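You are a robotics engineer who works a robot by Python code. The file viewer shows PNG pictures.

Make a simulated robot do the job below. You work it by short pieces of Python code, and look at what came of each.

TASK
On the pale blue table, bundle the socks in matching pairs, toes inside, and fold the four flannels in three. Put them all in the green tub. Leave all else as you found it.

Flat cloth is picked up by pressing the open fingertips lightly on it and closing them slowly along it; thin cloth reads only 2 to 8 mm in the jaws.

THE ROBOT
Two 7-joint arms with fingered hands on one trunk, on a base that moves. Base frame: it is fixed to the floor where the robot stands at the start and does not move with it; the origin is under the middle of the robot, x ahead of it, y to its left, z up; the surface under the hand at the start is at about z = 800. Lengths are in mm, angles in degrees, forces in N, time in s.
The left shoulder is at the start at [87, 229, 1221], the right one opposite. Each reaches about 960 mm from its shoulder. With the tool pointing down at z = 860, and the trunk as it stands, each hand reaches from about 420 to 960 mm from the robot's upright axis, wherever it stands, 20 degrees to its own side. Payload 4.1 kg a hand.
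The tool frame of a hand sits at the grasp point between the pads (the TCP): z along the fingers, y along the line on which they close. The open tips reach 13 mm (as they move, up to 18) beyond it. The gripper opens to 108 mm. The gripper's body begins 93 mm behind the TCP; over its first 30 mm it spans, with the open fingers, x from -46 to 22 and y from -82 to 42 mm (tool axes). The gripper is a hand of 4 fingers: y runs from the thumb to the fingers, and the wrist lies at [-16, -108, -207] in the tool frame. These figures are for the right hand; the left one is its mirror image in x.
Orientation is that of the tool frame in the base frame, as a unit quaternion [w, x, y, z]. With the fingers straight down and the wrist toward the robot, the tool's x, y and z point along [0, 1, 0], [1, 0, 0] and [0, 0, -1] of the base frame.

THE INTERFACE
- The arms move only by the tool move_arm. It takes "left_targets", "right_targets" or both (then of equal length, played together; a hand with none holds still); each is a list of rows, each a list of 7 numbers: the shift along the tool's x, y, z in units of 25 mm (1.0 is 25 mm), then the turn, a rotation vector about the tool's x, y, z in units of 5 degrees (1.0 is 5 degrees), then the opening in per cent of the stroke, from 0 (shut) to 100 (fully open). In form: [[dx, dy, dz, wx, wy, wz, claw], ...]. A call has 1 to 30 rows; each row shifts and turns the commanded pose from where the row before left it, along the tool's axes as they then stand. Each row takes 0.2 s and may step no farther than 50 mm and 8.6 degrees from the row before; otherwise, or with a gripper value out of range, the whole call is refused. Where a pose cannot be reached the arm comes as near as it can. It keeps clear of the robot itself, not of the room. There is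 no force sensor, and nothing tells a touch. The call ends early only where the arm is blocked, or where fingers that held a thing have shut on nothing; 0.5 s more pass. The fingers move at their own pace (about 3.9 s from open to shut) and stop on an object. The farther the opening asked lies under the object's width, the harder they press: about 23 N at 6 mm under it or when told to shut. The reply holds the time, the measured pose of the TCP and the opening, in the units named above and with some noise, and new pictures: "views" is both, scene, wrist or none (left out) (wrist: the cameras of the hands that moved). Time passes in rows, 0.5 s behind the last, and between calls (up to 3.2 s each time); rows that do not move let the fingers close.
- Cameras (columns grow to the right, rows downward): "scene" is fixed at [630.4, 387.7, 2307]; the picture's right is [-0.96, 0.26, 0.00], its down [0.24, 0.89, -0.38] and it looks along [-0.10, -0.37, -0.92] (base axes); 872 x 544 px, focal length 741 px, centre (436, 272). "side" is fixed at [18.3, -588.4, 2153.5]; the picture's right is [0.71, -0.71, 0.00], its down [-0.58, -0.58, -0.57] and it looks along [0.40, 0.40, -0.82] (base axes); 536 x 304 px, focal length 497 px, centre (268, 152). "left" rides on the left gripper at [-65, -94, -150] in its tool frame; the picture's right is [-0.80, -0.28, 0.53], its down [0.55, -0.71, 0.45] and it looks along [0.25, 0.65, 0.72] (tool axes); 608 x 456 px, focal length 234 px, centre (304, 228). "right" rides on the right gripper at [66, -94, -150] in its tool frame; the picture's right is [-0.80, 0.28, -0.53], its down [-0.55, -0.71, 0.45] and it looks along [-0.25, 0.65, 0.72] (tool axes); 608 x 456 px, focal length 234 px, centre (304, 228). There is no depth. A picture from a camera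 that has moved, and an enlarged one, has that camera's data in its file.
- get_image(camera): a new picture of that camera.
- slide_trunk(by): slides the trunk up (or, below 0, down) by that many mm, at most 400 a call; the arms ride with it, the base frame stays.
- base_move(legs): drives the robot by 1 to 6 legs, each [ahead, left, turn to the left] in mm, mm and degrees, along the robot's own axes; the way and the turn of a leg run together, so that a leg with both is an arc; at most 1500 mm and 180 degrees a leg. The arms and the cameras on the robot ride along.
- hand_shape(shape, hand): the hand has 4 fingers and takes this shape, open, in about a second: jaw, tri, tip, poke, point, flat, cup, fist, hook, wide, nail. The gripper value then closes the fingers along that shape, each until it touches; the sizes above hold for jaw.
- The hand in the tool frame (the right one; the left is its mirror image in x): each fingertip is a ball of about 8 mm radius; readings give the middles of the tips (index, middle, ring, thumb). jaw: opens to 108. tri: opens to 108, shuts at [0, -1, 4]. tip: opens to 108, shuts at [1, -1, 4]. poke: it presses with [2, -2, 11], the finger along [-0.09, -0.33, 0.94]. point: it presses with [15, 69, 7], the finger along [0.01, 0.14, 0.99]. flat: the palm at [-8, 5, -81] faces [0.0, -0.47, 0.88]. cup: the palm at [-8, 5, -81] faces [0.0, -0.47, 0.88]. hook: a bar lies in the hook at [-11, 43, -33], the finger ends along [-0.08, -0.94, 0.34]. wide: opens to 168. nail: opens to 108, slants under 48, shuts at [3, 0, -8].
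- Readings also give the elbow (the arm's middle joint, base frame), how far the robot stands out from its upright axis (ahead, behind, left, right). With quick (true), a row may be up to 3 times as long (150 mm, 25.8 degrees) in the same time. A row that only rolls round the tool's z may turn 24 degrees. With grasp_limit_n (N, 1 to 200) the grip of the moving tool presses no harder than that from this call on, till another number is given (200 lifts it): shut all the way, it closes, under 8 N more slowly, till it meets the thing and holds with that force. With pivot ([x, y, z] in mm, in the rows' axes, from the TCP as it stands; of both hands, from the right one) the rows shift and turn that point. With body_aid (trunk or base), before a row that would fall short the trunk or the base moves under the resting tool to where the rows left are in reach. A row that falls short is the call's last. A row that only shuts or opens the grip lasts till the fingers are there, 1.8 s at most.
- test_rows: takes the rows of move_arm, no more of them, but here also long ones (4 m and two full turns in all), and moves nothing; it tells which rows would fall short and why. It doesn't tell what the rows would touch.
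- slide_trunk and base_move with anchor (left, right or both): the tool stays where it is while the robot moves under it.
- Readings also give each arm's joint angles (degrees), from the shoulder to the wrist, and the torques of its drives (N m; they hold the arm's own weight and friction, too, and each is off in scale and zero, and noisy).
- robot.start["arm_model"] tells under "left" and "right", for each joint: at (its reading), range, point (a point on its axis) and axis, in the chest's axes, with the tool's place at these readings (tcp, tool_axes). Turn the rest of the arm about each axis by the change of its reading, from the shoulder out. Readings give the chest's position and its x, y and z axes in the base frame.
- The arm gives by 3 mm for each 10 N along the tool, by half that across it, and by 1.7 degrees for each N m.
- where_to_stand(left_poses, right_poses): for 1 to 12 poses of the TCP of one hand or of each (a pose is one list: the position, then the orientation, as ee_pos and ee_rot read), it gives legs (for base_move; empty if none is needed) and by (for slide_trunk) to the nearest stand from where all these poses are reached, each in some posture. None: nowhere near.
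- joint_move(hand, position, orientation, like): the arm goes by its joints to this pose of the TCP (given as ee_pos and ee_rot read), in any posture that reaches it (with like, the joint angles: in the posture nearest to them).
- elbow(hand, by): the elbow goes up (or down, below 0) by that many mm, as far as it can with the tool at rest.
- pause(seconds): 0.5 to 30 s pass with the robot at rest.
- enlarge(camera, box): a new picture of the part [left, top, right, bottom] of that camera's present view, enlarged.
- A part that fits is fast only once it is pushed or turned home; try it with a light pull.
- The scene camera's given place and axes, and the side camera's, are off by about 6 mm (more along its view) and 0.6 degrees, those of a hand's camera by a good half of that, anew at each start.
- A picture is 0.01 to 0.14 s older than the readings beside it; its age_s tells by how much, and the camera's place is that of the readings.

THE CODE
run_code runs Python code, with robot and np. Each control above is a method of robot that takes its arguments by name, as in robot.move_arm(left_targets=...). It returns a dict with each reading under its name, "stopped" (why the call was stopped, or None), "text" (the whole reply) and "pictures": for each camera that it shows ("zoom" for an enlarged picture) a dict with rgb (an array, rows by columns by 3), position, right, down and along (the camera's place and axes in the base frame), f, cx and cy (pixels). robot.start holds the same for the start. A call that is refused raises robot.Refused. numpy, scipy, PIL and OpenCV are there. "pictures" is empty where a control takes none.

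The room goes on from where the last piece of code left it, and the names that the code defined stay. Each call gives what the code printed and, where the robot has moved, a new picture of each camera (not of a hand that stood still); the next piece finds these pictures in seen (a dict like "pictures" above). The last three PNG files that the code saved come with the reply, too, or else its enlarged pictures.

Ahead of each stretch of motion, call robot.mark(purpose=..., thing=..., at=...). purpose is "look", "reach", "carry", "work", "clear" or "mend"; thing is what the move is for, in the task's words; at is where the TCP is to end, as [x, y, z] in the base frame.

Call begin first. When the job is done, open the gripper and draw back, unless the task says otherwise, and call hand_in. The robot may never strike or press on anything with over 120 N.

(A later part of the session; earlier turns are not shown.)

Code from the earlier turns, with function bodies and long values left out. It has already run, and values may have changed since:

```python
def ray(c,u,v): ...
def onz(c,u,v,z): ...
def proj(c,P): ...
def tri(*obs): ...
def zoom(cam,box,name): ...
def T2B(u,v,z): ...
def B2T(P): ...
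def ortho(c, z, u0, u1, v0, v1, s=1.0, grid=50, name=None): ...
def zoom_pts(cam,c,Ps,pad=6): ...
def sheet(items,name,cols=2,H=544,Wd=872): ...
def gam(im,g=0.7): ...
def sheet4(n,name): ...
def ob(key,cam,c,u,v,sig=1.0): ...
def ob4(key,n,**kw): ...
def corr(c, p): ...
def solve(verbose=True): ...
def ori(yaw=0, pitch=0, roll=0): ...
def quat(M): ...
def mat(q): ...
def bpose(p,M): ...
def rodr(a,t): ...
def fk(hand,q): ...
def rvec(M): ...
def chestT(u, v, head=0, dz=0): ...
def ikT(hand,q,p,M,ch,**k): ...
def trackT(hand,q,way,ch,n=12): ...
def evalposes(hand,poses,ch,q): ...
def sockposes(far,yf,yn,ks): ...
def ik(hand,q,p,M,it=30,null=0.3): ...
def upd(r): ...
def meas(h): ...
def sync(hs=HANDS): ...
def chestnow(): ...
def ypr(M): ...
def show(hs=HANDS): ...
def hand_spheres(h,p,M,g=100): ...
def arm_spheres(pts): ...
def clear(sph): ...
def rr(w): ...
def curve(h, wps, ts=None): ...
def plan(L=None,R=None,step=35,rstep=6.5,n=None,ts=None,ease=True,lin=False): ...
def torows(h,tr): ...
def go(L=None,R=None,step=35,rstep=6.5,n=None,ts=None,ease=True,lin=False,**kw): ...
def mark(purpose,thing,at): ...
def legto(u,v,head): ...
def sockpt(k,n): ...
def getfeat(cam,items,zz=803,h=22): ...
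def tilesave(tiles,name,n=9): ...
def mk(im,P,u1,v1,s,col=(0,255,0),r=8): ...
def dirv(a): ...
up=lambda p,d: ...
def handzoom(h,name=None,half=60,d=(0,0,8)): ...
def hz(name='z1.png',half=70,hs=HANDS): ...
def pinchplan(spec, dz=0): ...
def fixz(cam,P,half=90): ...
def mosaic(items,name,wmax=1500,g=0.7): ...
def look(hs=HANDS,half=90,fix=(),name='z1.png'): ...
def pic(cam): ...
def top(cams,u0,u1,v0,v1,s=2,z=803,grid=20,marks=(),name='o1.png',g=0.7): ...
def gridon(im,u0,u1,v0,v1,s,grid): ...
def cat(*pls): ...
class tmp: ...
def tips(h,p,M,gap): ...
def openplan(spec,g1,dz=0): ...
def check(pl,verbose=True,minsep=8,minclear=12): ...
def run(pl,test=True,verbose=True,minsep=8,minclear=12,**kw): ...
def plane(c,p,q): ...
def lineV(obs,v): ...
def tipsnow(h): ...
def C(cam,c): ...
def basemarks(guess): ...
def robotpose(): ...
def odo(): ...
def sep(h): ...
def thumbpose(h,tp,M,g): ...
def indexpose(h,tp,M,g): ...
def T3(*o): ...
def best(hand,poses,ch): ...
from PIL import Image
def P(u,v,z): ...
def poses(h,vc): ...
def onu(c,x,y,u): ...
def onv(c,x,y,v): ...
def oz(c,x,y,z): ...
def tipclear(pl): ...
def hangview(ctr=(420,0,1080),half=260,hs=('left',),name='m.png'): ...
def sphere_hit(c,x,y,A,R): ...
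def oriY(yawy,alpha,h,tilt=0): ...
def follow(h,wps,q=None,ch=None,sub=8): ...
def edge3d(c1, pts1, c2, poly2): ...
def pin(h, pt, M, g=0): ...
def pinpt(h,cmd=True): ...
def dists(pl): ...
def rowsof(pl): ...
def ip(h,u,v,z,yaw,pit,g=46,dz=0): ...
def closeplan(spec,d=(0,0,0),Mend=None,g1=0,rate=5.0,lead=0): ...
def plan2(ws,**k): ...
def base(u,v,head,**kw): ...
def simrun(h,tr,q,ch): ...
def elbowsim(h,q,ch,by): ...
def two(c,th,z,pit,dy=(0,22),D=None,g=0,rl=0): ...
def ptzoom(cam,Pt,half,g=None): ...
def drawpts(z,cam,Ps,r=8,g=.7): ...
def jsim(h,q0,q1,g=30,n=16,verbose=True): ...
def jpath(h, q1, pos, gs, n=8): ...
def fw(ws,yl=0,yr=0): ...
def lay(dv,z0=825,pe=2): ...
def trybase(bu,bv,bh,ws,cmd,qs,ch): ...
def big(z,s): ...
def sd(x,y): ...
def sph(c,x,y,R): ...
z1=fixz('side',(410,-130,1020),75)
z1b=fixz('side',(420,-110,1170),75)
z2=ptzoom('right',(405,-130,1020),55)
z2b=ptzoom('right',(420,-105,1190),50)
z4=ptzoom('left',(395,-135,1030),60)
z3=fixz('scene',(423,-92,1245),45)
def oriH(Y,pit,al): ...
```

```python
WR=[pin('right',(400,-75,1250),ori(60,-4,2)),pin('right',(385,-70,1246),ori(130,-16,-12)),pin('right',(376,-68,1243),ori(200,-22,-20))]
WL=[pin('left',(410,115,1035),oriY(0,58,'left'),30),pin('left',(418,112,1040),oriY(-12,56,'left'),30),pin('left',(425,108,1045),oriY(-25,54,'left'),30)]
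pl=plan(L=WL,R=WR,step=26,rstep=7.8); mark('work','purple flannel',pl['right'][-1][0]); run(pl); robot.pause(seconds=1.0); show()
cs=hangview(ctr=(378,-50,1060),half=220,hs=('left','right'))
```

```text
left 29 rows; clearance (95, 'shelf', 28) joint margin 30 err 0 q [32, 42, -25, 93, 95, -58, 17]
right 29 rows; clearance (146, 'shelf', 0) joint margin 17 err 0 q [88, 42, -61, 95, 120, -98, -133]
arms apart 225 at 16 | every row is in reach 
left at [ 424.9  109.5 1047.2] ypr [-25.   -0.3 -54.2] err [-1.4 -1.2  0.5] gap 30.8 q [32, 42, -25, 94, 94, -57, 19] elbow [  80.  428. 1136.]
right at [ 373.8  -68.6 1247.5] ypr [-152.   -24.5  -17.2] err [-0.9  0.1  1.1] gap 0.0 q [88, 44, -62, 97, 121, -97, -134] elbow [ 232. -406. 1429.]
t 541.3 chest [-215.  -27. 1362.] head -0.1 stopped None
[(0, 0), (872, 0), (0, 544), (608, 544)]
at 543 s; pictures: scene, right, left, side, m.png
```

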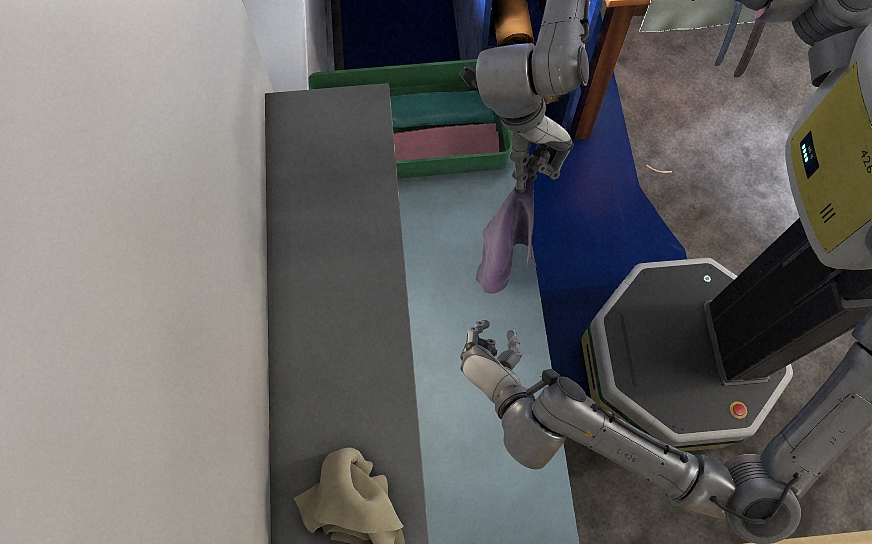

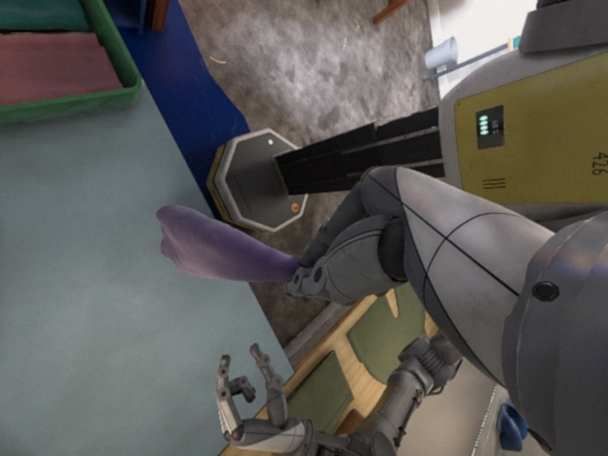

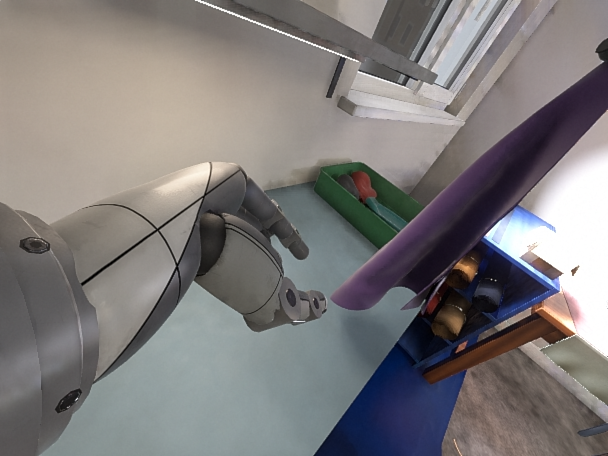

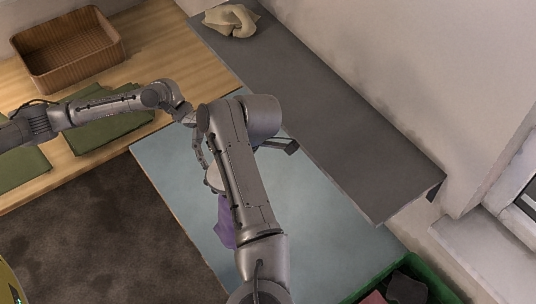

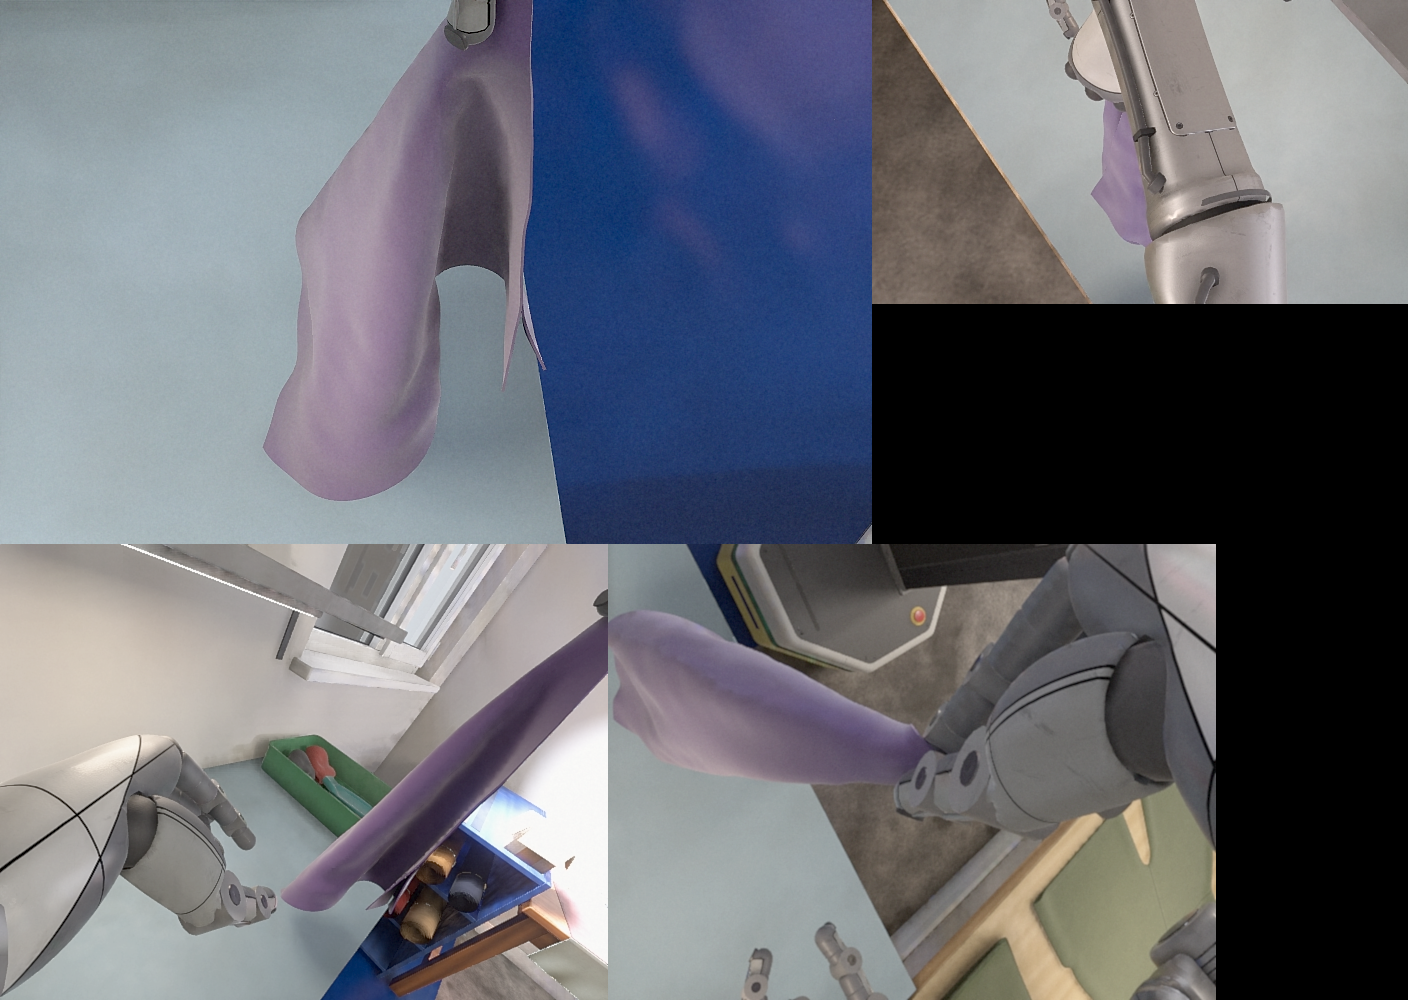

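```python
ctr=(345,-45,990)
z3=fixz('scene',ctr,55); z4=ptzoom('left',ctr,60); z1=fixz('side',ctr,70)
print(mosaic([z3,z4,z1],'m.png',g=.5,wmax=1500)); c1,c3,c4=C('side',z1),C('scene',z3),C('left',z4)
```

```text
[(0, 0), (872, 0), (0, 544)]
at 544 s; pictures: m.png
```

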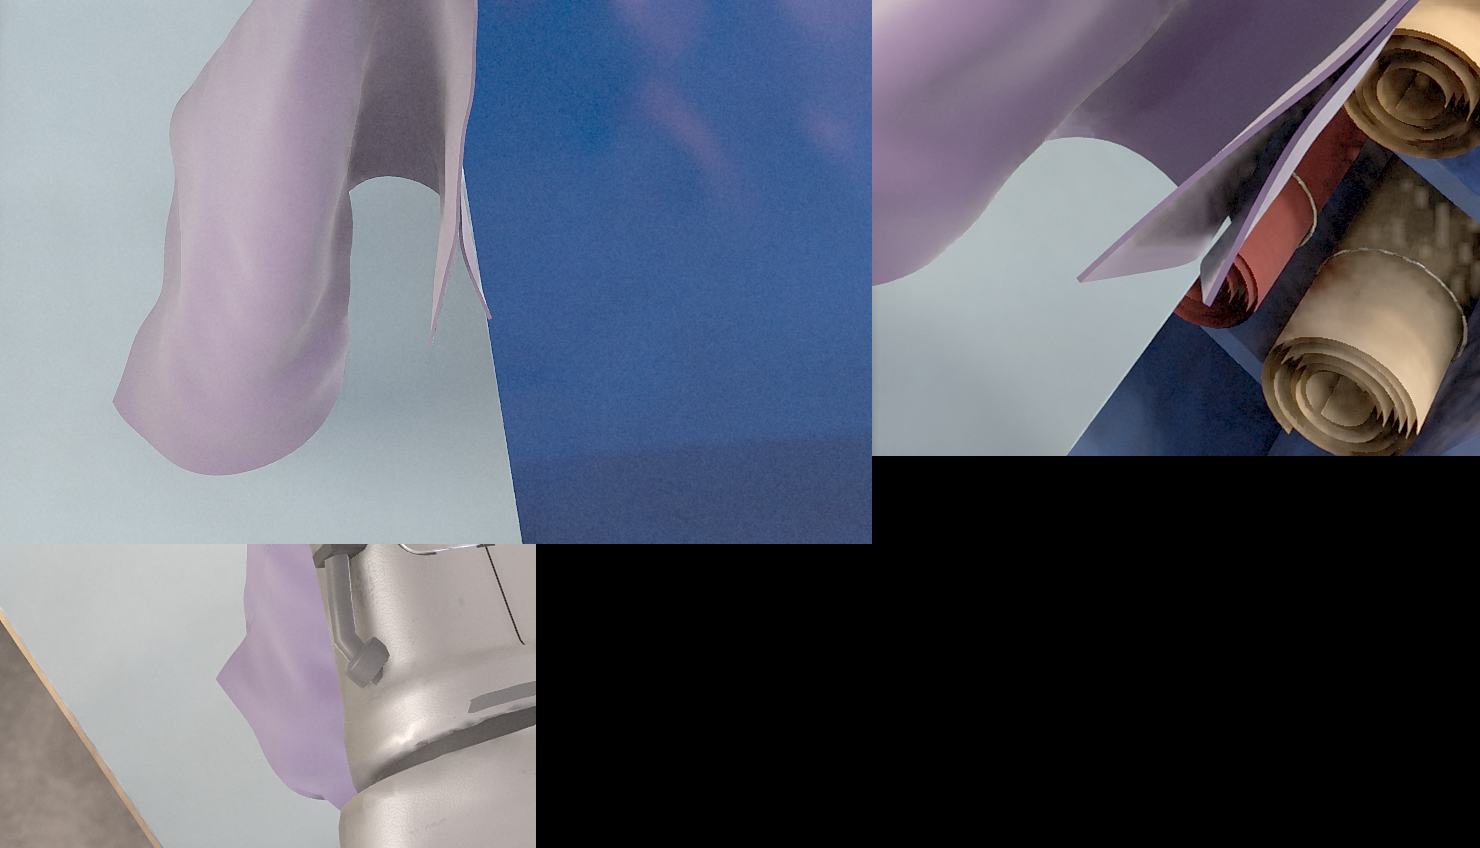

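```python
A=T3((c3,490,319),(c4,337,306),(c1,217,134)); B=T3((c3,431,345),(c4,207,281)); print('A',A,T3((c3,490,319),(c4,337,306)),'B',B); p0=pinpt('right',False); print(p0,np.linalg.norm(A[0]-p0),np.linalg.norm(B[0]-p0))
print('A upper',edge3d(c4,[(352,275),(385,215),(425,145),(470,85)],c3,[(490,319),(475,280),(463,245),(460,210),(463,165)]))
print('A upper s',edge3d(c4,[(352,275),(385,215),(425,145)],c1,[(217,134),(235,110),(247,88),(244,60),(248,0)]))
print('A lower',edge3d(c1,[(228,150),(240,168),(252,195),(268,225)],c4,[(337,306),(330,285),(329,262),(357,218)]))
print('B upper',edge3d(c4,[(240,250),(300,197),(380,135),(450,82)],c3,[(431,345),(445,290),(456,240),(461,170),(472,100),(477,30)]))
print('B lower',edge3d(c4,[(250,275),(300,267),(328,258),(355,215)],c3,[(431,345),(433,300),(438,250),(440,195)]))
print('lobe',T3((c3,113,402),(c4,0,0))[1], oz(c3,330,400,950),oz(c3,350,200,1000))
```

```text
A (array([331., -26., 996.]), [0.9, 1.9, 1.2]) (array([332., -24., 998.]), [1.1, 1.1]) B (array([350., -24., 979.]), [1.4, 1.4])
[ 377.81714856  -66.89398936 1244.03009063] 255.70117250741623 269.91598140020363
A upper [([333.0, -42.0, 992.0], 0.0), ([337.0, -47.0, 1005.0], 0.1), ([343.0, -37.0, 1030.0], 1.1), ([347.0, -29.0, 1050.0], 1.2)]
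A upper s [([336.0, -27.0, 1004.0], 0.1), ([340.0, -30.0, 1017.0], 0.1), ([344.0, -33.0, 1032.0], 0.0)]
A lower [([331.0, -33.0, 990.0], 0.6), ([332.0, -41.0, 985.0], 0.0), ([330.0, -52.0, 977.0], 0.0), ([330.0, -64.0, 969.0], 0.0)]
B upper [([351.0, -18.0, 996.0], 0.6), ([353.0, -14.0, 1018.0], 0.0), ([352.0, -16.0, 1038.0], 0.1), ([351.0, -20.0, 1053.0], 0.0)]
B lower [([345.0, -37.0, 977.0], 0.0), ([336.0, -75.0, 959.0], 0.0), ([333.0, -85.0, 958.0], 0.8), ([337.0, -76.0, 979.0], 0.3)]
lobe [18.7, 18.7] [379.  -19.7 950. ] [ 370.3  -68.6 1000. ]
at 544 s; pictures: none, as the robot has not moved
```

```python
Mg=oriY(7,62,'left',-5); dz_=Mg[:,2]; tgt=np.array((345,-40.5,1001.))
pre=tgt-dz_*52; pre[0]=345
pl=plan(L=[indexpose('left',(385,85,1045),oriY(-6,58,'left',-2),32),indexpose('left',pre,Mg,32)],step=26)
mark('reach','purple flannel',indexpose('left',tgt,Mg,32)[0]); run(pl); show(('left',)); print(tipsnow('left')[[0,3]].round(1))
z3=fixz('scene',(345,-25,1000),50); z4=handzoom('left',half=60,d=(0,0,35))
print(mosaic([z3,z4],'m.png',g=.5,wmax=1500)); c3,c4=C('scene',z3),C('left',z4)
```

```text
left 9 rows; clearance (107, 'shelf', 0) joint margin 19 err 0 q [5, 23, -30, 125, 26, -50, 75]
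arms apart 191 at 8 | every row is in reach 
left at [ 317.8    5.4 1029.1] ypr [ 16.3 -21.5 -59.9] err [-1.7 -1.   0.8] gap 32.8 q [4, 21, -30, 125, 25, -52, 74] elbow [ -86.  326. 1002.]
t 546.9 chest [-216.  -27. 1362.] head -0.1 stopped None
[[3.4250e+02 4.4000e+00 1.0241e+03]
 [2.9280e+02 8.0000e-01 1.0287e+03]]
[(0, 0), (872, 0)]
at 547 s; pictures: scene, left, side, m.png
```

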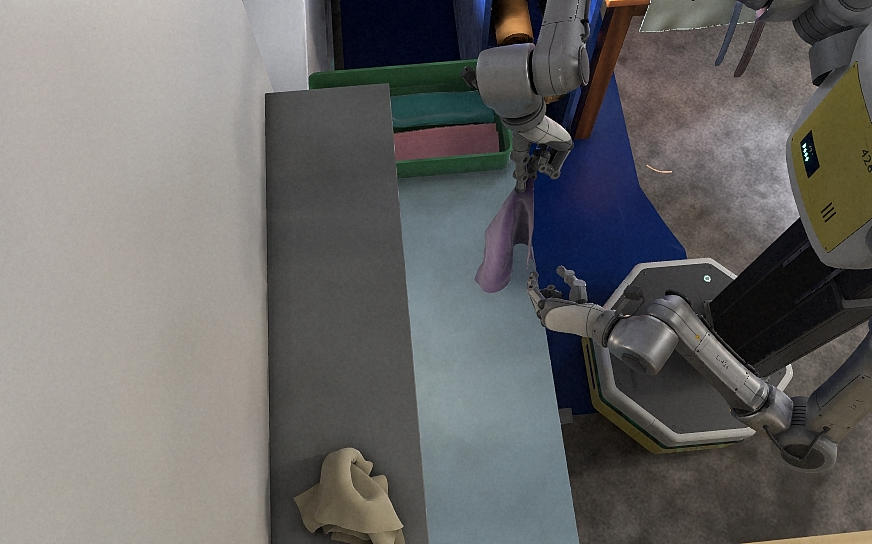

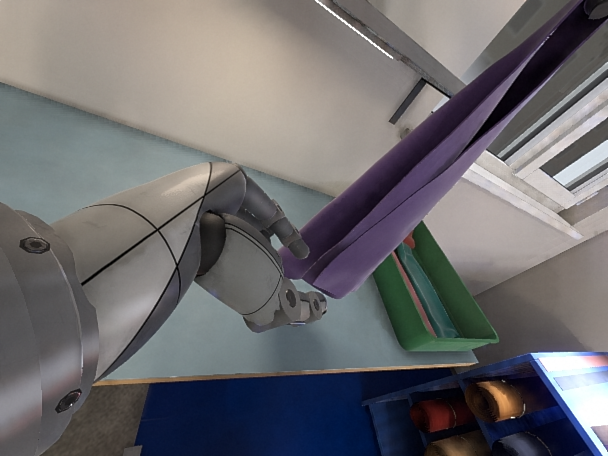

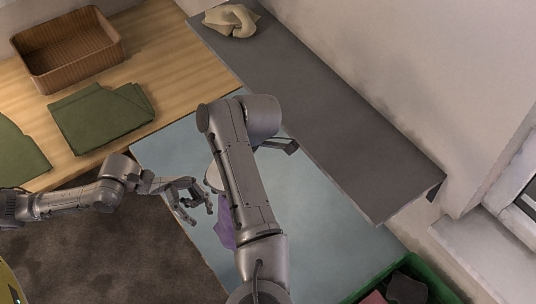

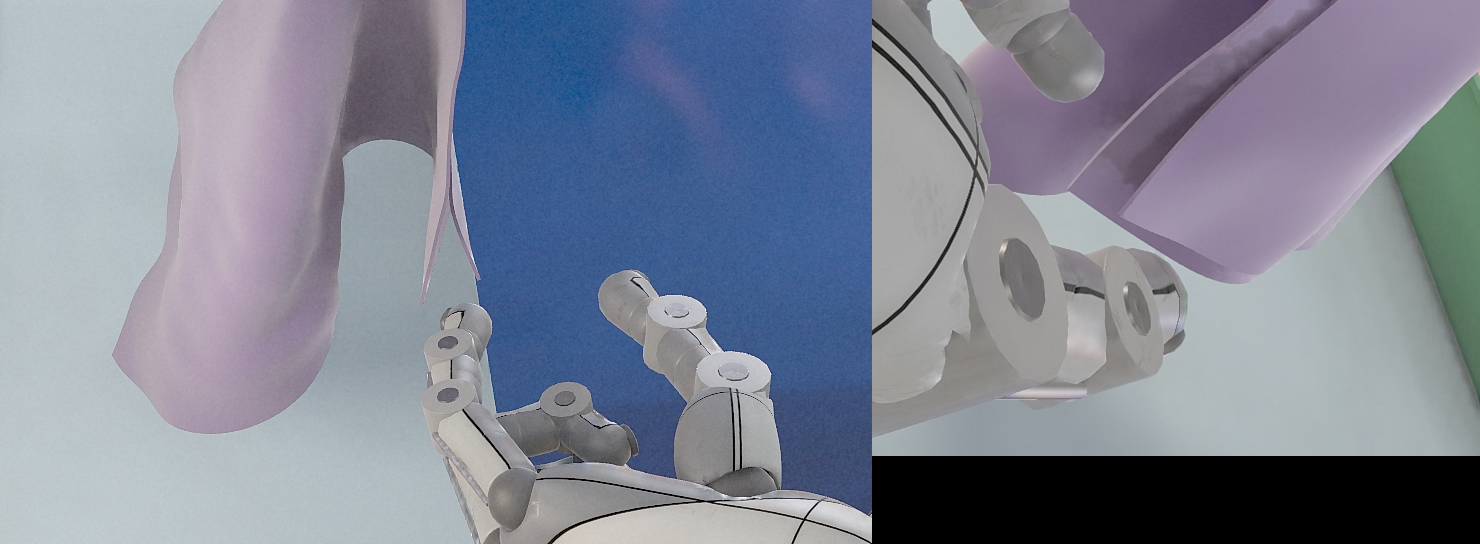

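```python
print('A',T3((c3,478,279),(c4,250,216)),'B',T3((c3,423,303),(c4,198,190)))
print('A upper',edge3d(c4,[(275,180),(310,135),(365,85),(420,40)],c3,[(478,279),(462,240),(452,205),(451,170),(454,120)]))
print('B upper',edge3d(c4,[(230,150),(275,102),(335,52),(395,5)],c3,[(423,303),(436,250),(447,200),(452,130),(460,70),(466,10)]))
print('index by cameras',T3((c3,465,327),(c4,192,62)),'told',tipsnow('left')[0].round(1))
Image.fromarray(drawpts(z4,'left',[tipsnow('left')[0],(345,-40,1001),(344,-25,1008)],g=.5)).save('a.png')
Image.fromarray(drawpts(z3,'scene',[tipsnow('left')[0],(345,-40,1001),(344,-25,1008)],g=.5)).save('b.png')
```

```text
A (array([331., -23., 998.]), [0.4, 0.4]) B (array([347., -23., 980.]), [0.3, 0.3])
A upper [([334.0, -24.0, 1007.0], 0.0), ([338.0, -26.0, 1020.0], 0.1), ([342.0, -32.0, 1034.0], 0.1), ([344.0, -36.0, 1048.0], 0.1)]
B upper [([348.0, -22.0, 997.0], 0.1), ([348.0, -22.0, 1016.0], 0.1), ([348.0, -25.0, 1036.0], 0.1), ([347.0, -27.0, 1053.0], 0.1)]
index by cameras (array([ 343.,    5., 1029.]), [0.0, 0.0]) told [ 342.5    4.4 1024.1]
at 547 s; pictures: a.png, b.png
```

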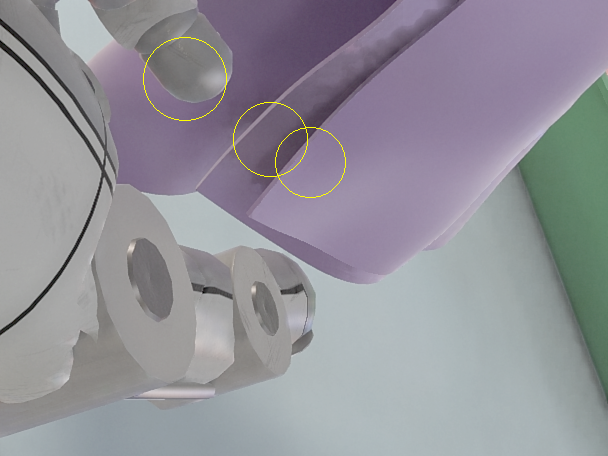

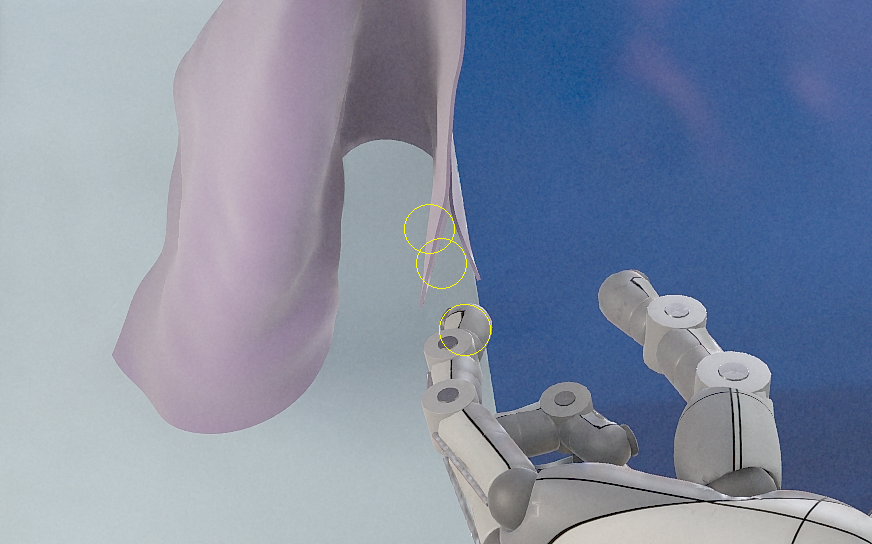

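```python
pl=plan(L=[indexpose('left',(342.3,-10,1008),Mg,32),indexpose('left',(342,-24,1001),Mg,32),indexpose('left',(342.5,-39,999),Mg,32)],step=9)
run(pl,verbose=False); show(('left',)); print(tipsnow('left')[[0,3]].round(1))
z3=fixz('scene',(345,-35,1000),50); z4=handzoom('left',half=50,d=(0,10,10)); z1=fixz('side',(335,-35,1000),50)
print(mosaic([z3,z4,z1],'m.png',g=.5,wmax=1500)); c3,c4,c1=C('scene',z3),C('left',z4),C('side',z1)
```

```text
left at [ 315.   -38.9 1003.1] ypr [ 16.3 -21.5 -59.9] err [-2.1 -1.   1.2] gap 32.8 q [4, 15, -33, 120, 19, -50, 73] elbow [-92. 285. 989.]
t 549.4 chest [-216.  -28. 1362.] head -0.1 stopped None
[[ 339.6  -39.9  998.1]
 [ 289.9  -43.5 1002.7]]
[(0, 0), (872, 0), (0, 544)]
at 550 s; pictures: scene, left, side, m.png
```

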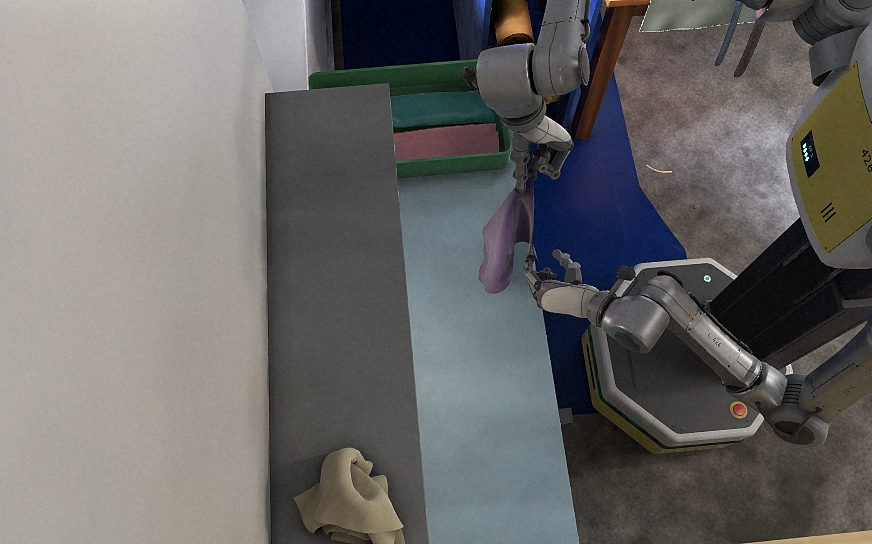

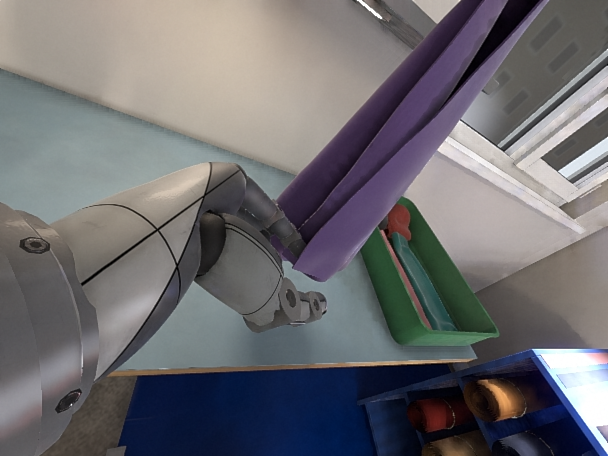

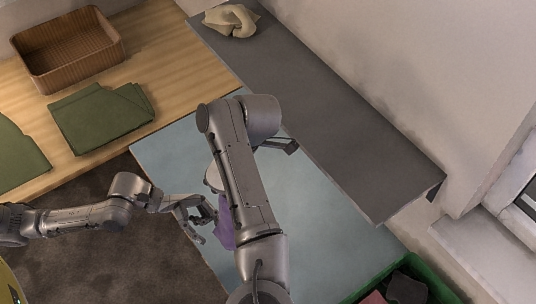

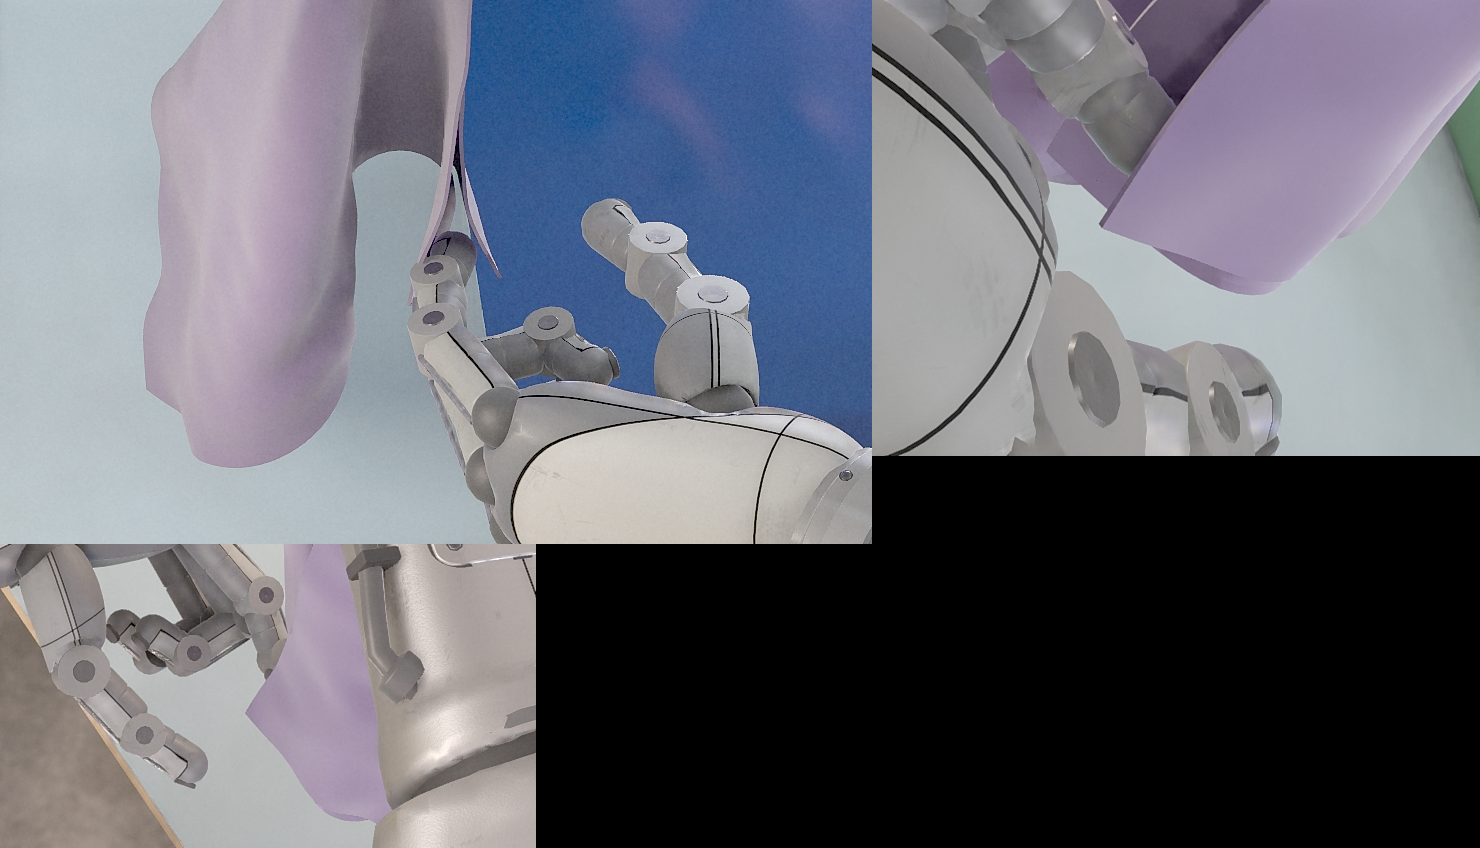

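```python
print('A',T3((c3,498,276),(c4,230,226),(c1,246,169)))
print('A upper',edge3d(c4,[(262,172),(300,105),(345,50)],c3,[(498,276),(480,235),(467,195),(462,150),(462,100)]))
print('A lower',edge3d(c4,[(280,247),(330,267),(390,283)],c1,[(246,169),(270,195),(292,232),(315,262),(345,275)]))
print(tipsnow('left')[0].round(1))
```

```text
A (array([324., -33., 996.]), [0.9, 0.6, 1.4])
A upper [([328.0, -34.0, 1007.0], 0.0), ([332.0, -34.0, 1020.0], 0.1), ([336.0, -37.0, 1030.0], 0.0)]
A lower [([325.0, -44.0, 992.0], 0.0), ([325.0, -56.0, 988.0], 0.0), ([325.0, -70.0, 987.0], 0.0)]
[339.6 -39.9 998.1]
at 550 s; pictures: none, as the robot has not moved
```

```python
pl=closeplan({'left':'index'},d=(-4,-13,6),g1=16,rate=5)
run(pl,verbose=False); show(('left',)); print(tipsnow('left')[[0,3]].round(1))
z3=fixz('scene',(345,-45,1000),50); z4=handzoom('left',half=50,d=(0,6,10)); z1=fixz('side',(335,-45,1000),50)
print(mosaic([z3,z4,z1],'m.png',g=.5,wmax=1500)); c3,c4,c1=C('scene',z3),C('left',z4),C('side',z1)
```

```text
left at [ 319.7  -51.  1008.6] ypr [ 16.3 -21.5 -59.9] err [-1.9 -1.1  1.4] gap 20.4 q [5, 13, -34, 120, 18, -51, 73] elbow [-84. 273. 988.]
t 551.1 chest [-216.  -28. 1362.] head -0.1 stopped None
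[[ 333.6  -52.9 1006.6]
 [ 303.3  -55.  1009.3]]
[(0, 0), (872, 0), (0, 544)]
at 551 s; pictures: scene, left, side, m.png
```

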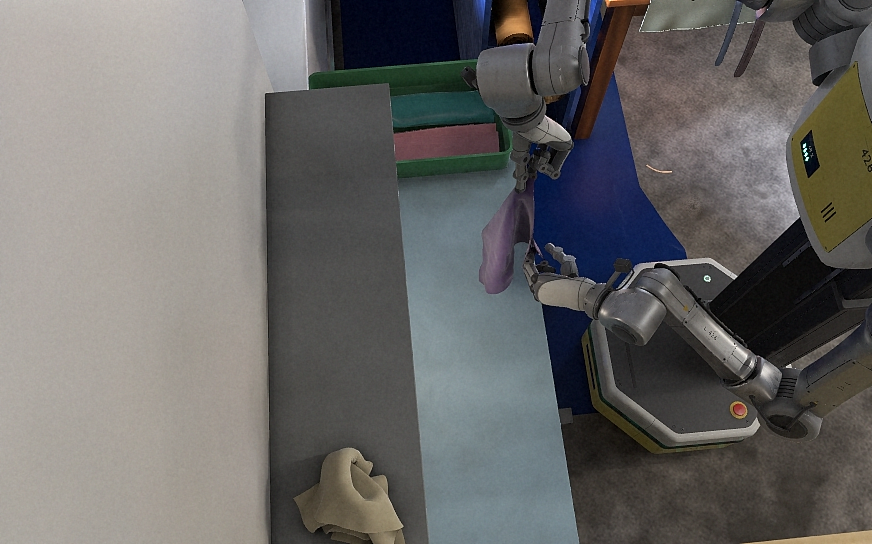

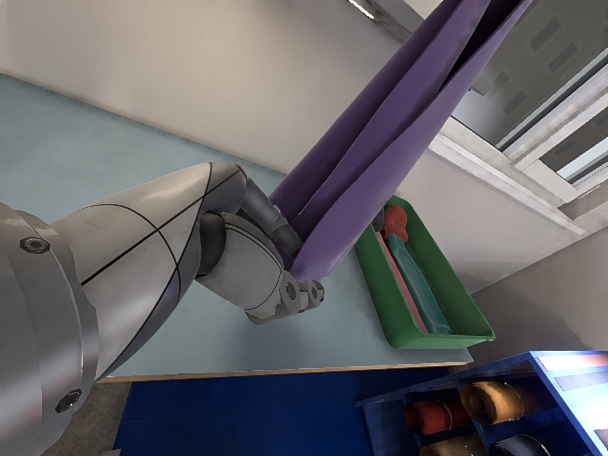

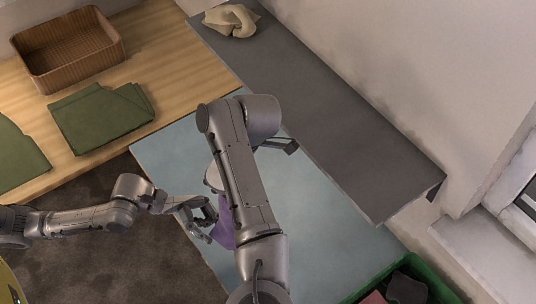

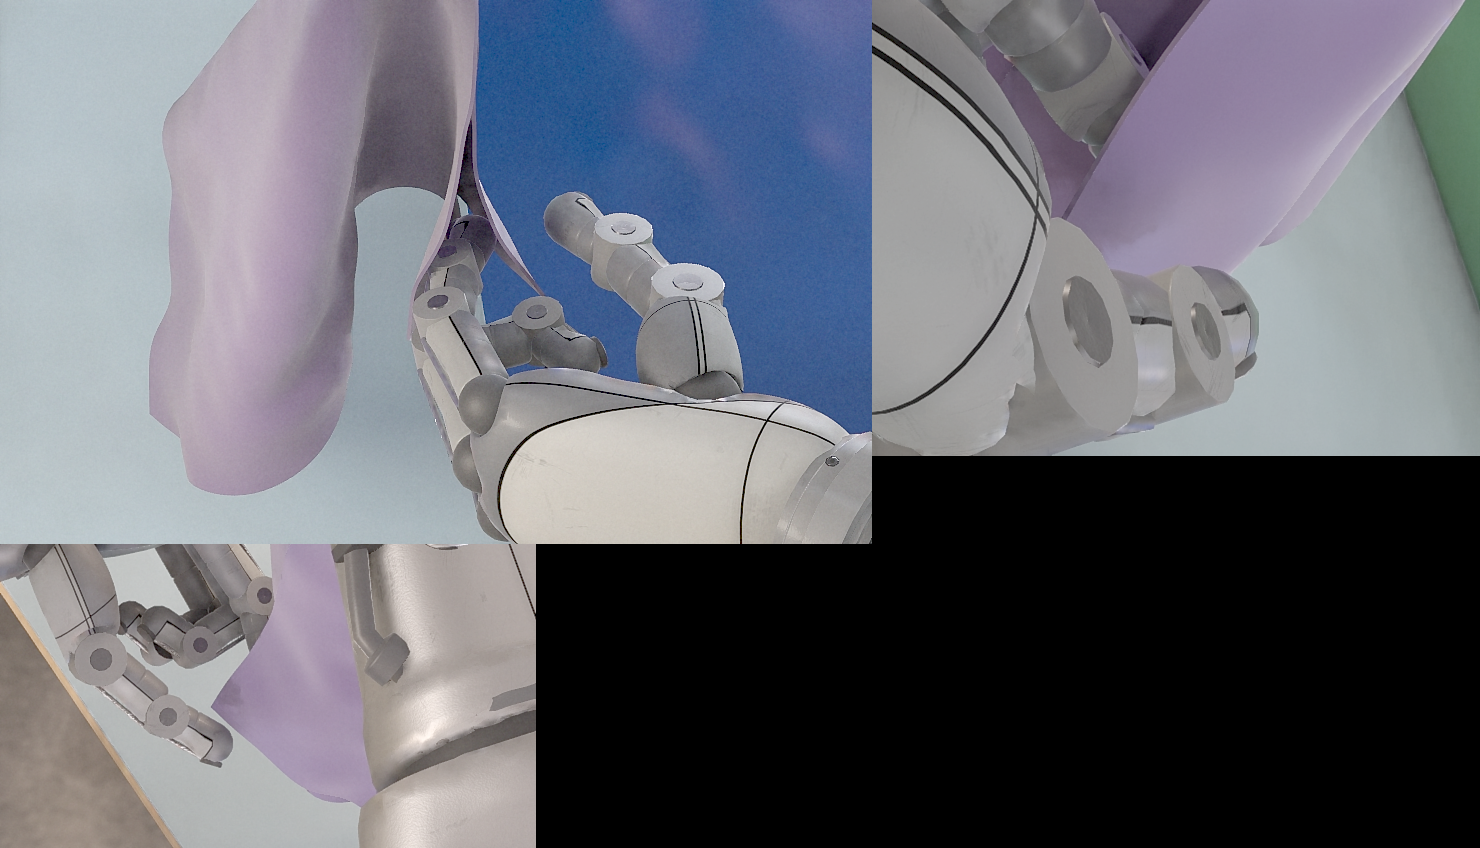

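```python
pl=closeplan({'left':'index'},d=(1,0,-1.5),rate=4)
run(pl,verbose=False,grasp_limit_n=10); show(('left',)); print(sep('left'),pinpt('left',False).round(1),pinpt('right',False).round(1),np.linalg.norm(pinpt('left',False)-pinpt('right',False)))
z3=fixz('scene',(335,-45,1000),50); z4=handzoom('left',half=45,d=(0,0,4)); z1=fixz('side',(335,-45,1000),50)
print(mosaic([z3,z4,z1],'m.png',g=.5,wmax=1500))
```

```text
left at [ 327.6  -50.4 1006.3] ypr [ 16.3 -21.5 -59.9] err [-2.5 -1.4  1.3] gap 0.0 q [6, 13, -33, 118, 19, -50, 73] elbow [-78. 273. 989.]
t 554.0 chest [-216.  -28. 1362.] head -0.1 stopped None
15.3 [ 328.   -55.8 1005.5] [ 377.5  -66.8 1244.5] 244.37123765186885
[(0, 0), (872, 0), (0, 544)]
at 554 s; pictures: scene, left, side, m.png
```

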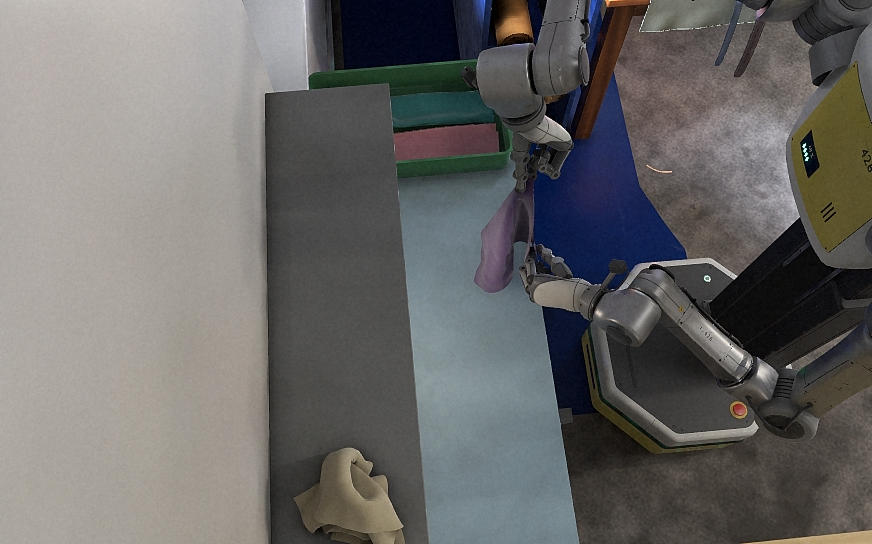

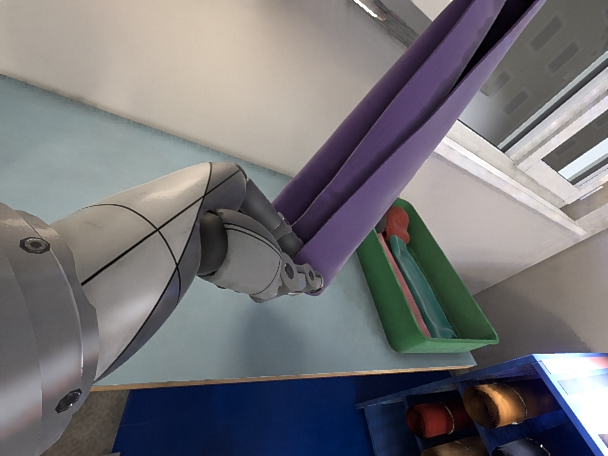

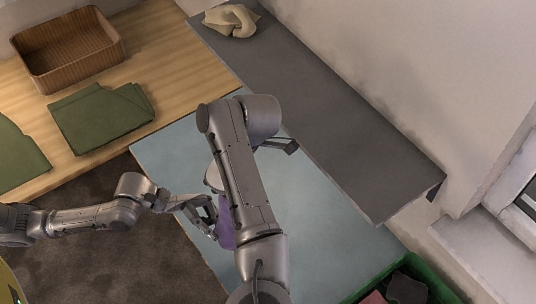

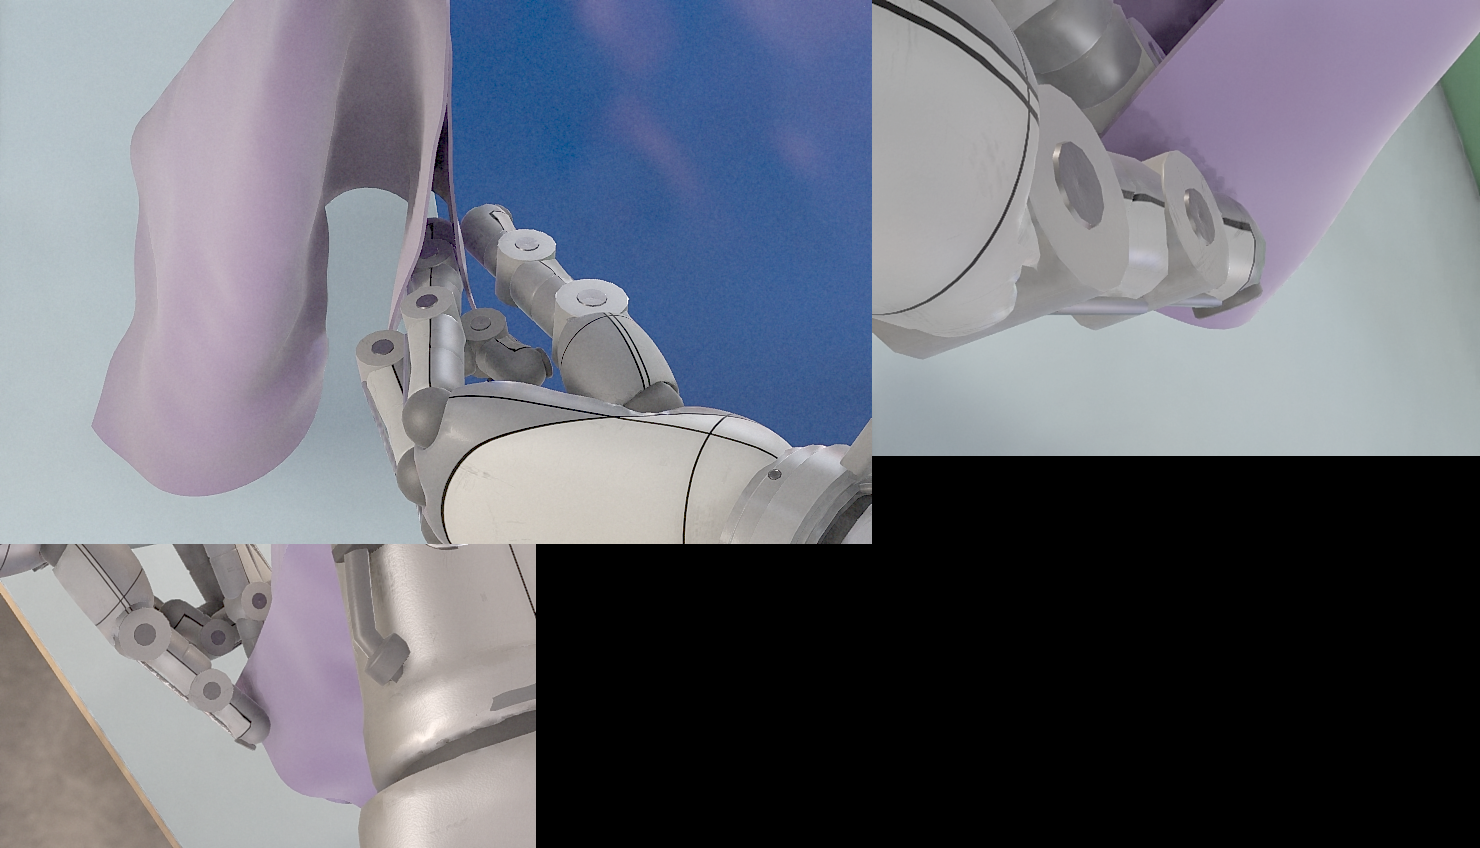

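```python
WR=[pin('right',(374,-82,1234),ori(135,-14,-10)),pin('right',(356,-115,1204),ori(70,4,6)),pin('right',(322,-156,1155),ori(20,24,14)),pin('right',(296,-171,1115),ori(0,36,12))]
WL=[pin('left',(334,-28,1005),oriY(6,56,'left',0)),pin('left',(336,18,1020),oriY(4,42,'left',10)),pin('left',(314,58,1070),oriY(2,20,'left',24)),pin('left',(296,74,1115),ori(0,36))]
pl=plan(L=WL,R=WR,step=26,rstep=7.8); print(dists(pl)); mark('work','purple flannel',pl['right'][-1][0]); run(pl); show(); print(sep('left'),sep('right'))
cs=hangview(ctr=(300,-48,980),half=220,hs=('left','right'))
```

```text
[243, 243, 243, 242, 242, 241, 240, 240, 239, 239, 238, 237, 235, 234, 232, 231, 230, 229, 228, 227, 227, 226, 226, 227, 228, 230, 233, 237, 242, 245]
left 30 rows; clearance (189, 'wood', 24) joint margin 7 err 0 q [13, 23, -51, 137, -36, -85, 53]
right 30 rows; clearance (183, 'shelf', 18) joint margin 1 err 0 q [27, 54, -67, 141, -29, -77, 92]
arms apart 85 at 29 | every row is in reach 
left at [ 292.3   74.  1119.2] ypr [-0.1 35.8 -0.2] err [-1.6 -1.1  1.4] gap 0.0 q [14, 21, -52, 137, -37, -86, 52] elbow [ -30.  315. 1010.]
right at [ 293.5 -173.2 1118.4] ypr [ 7.4 36.9  8. ] err [-0.6 -0.4  0.8] gap 0.0 q [29, 57, -70, 142, -29, -76, 96] elbow [  28. -564. 1174.]
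t 561.7 chest [-218.  -29. 1361.] head -0.1 stopped None
11.8 13.2
[(0, 0), (872, 0), (0, 544), (608, 544)]
at 562 s; pictures: scene, right, left, side, m.png
```

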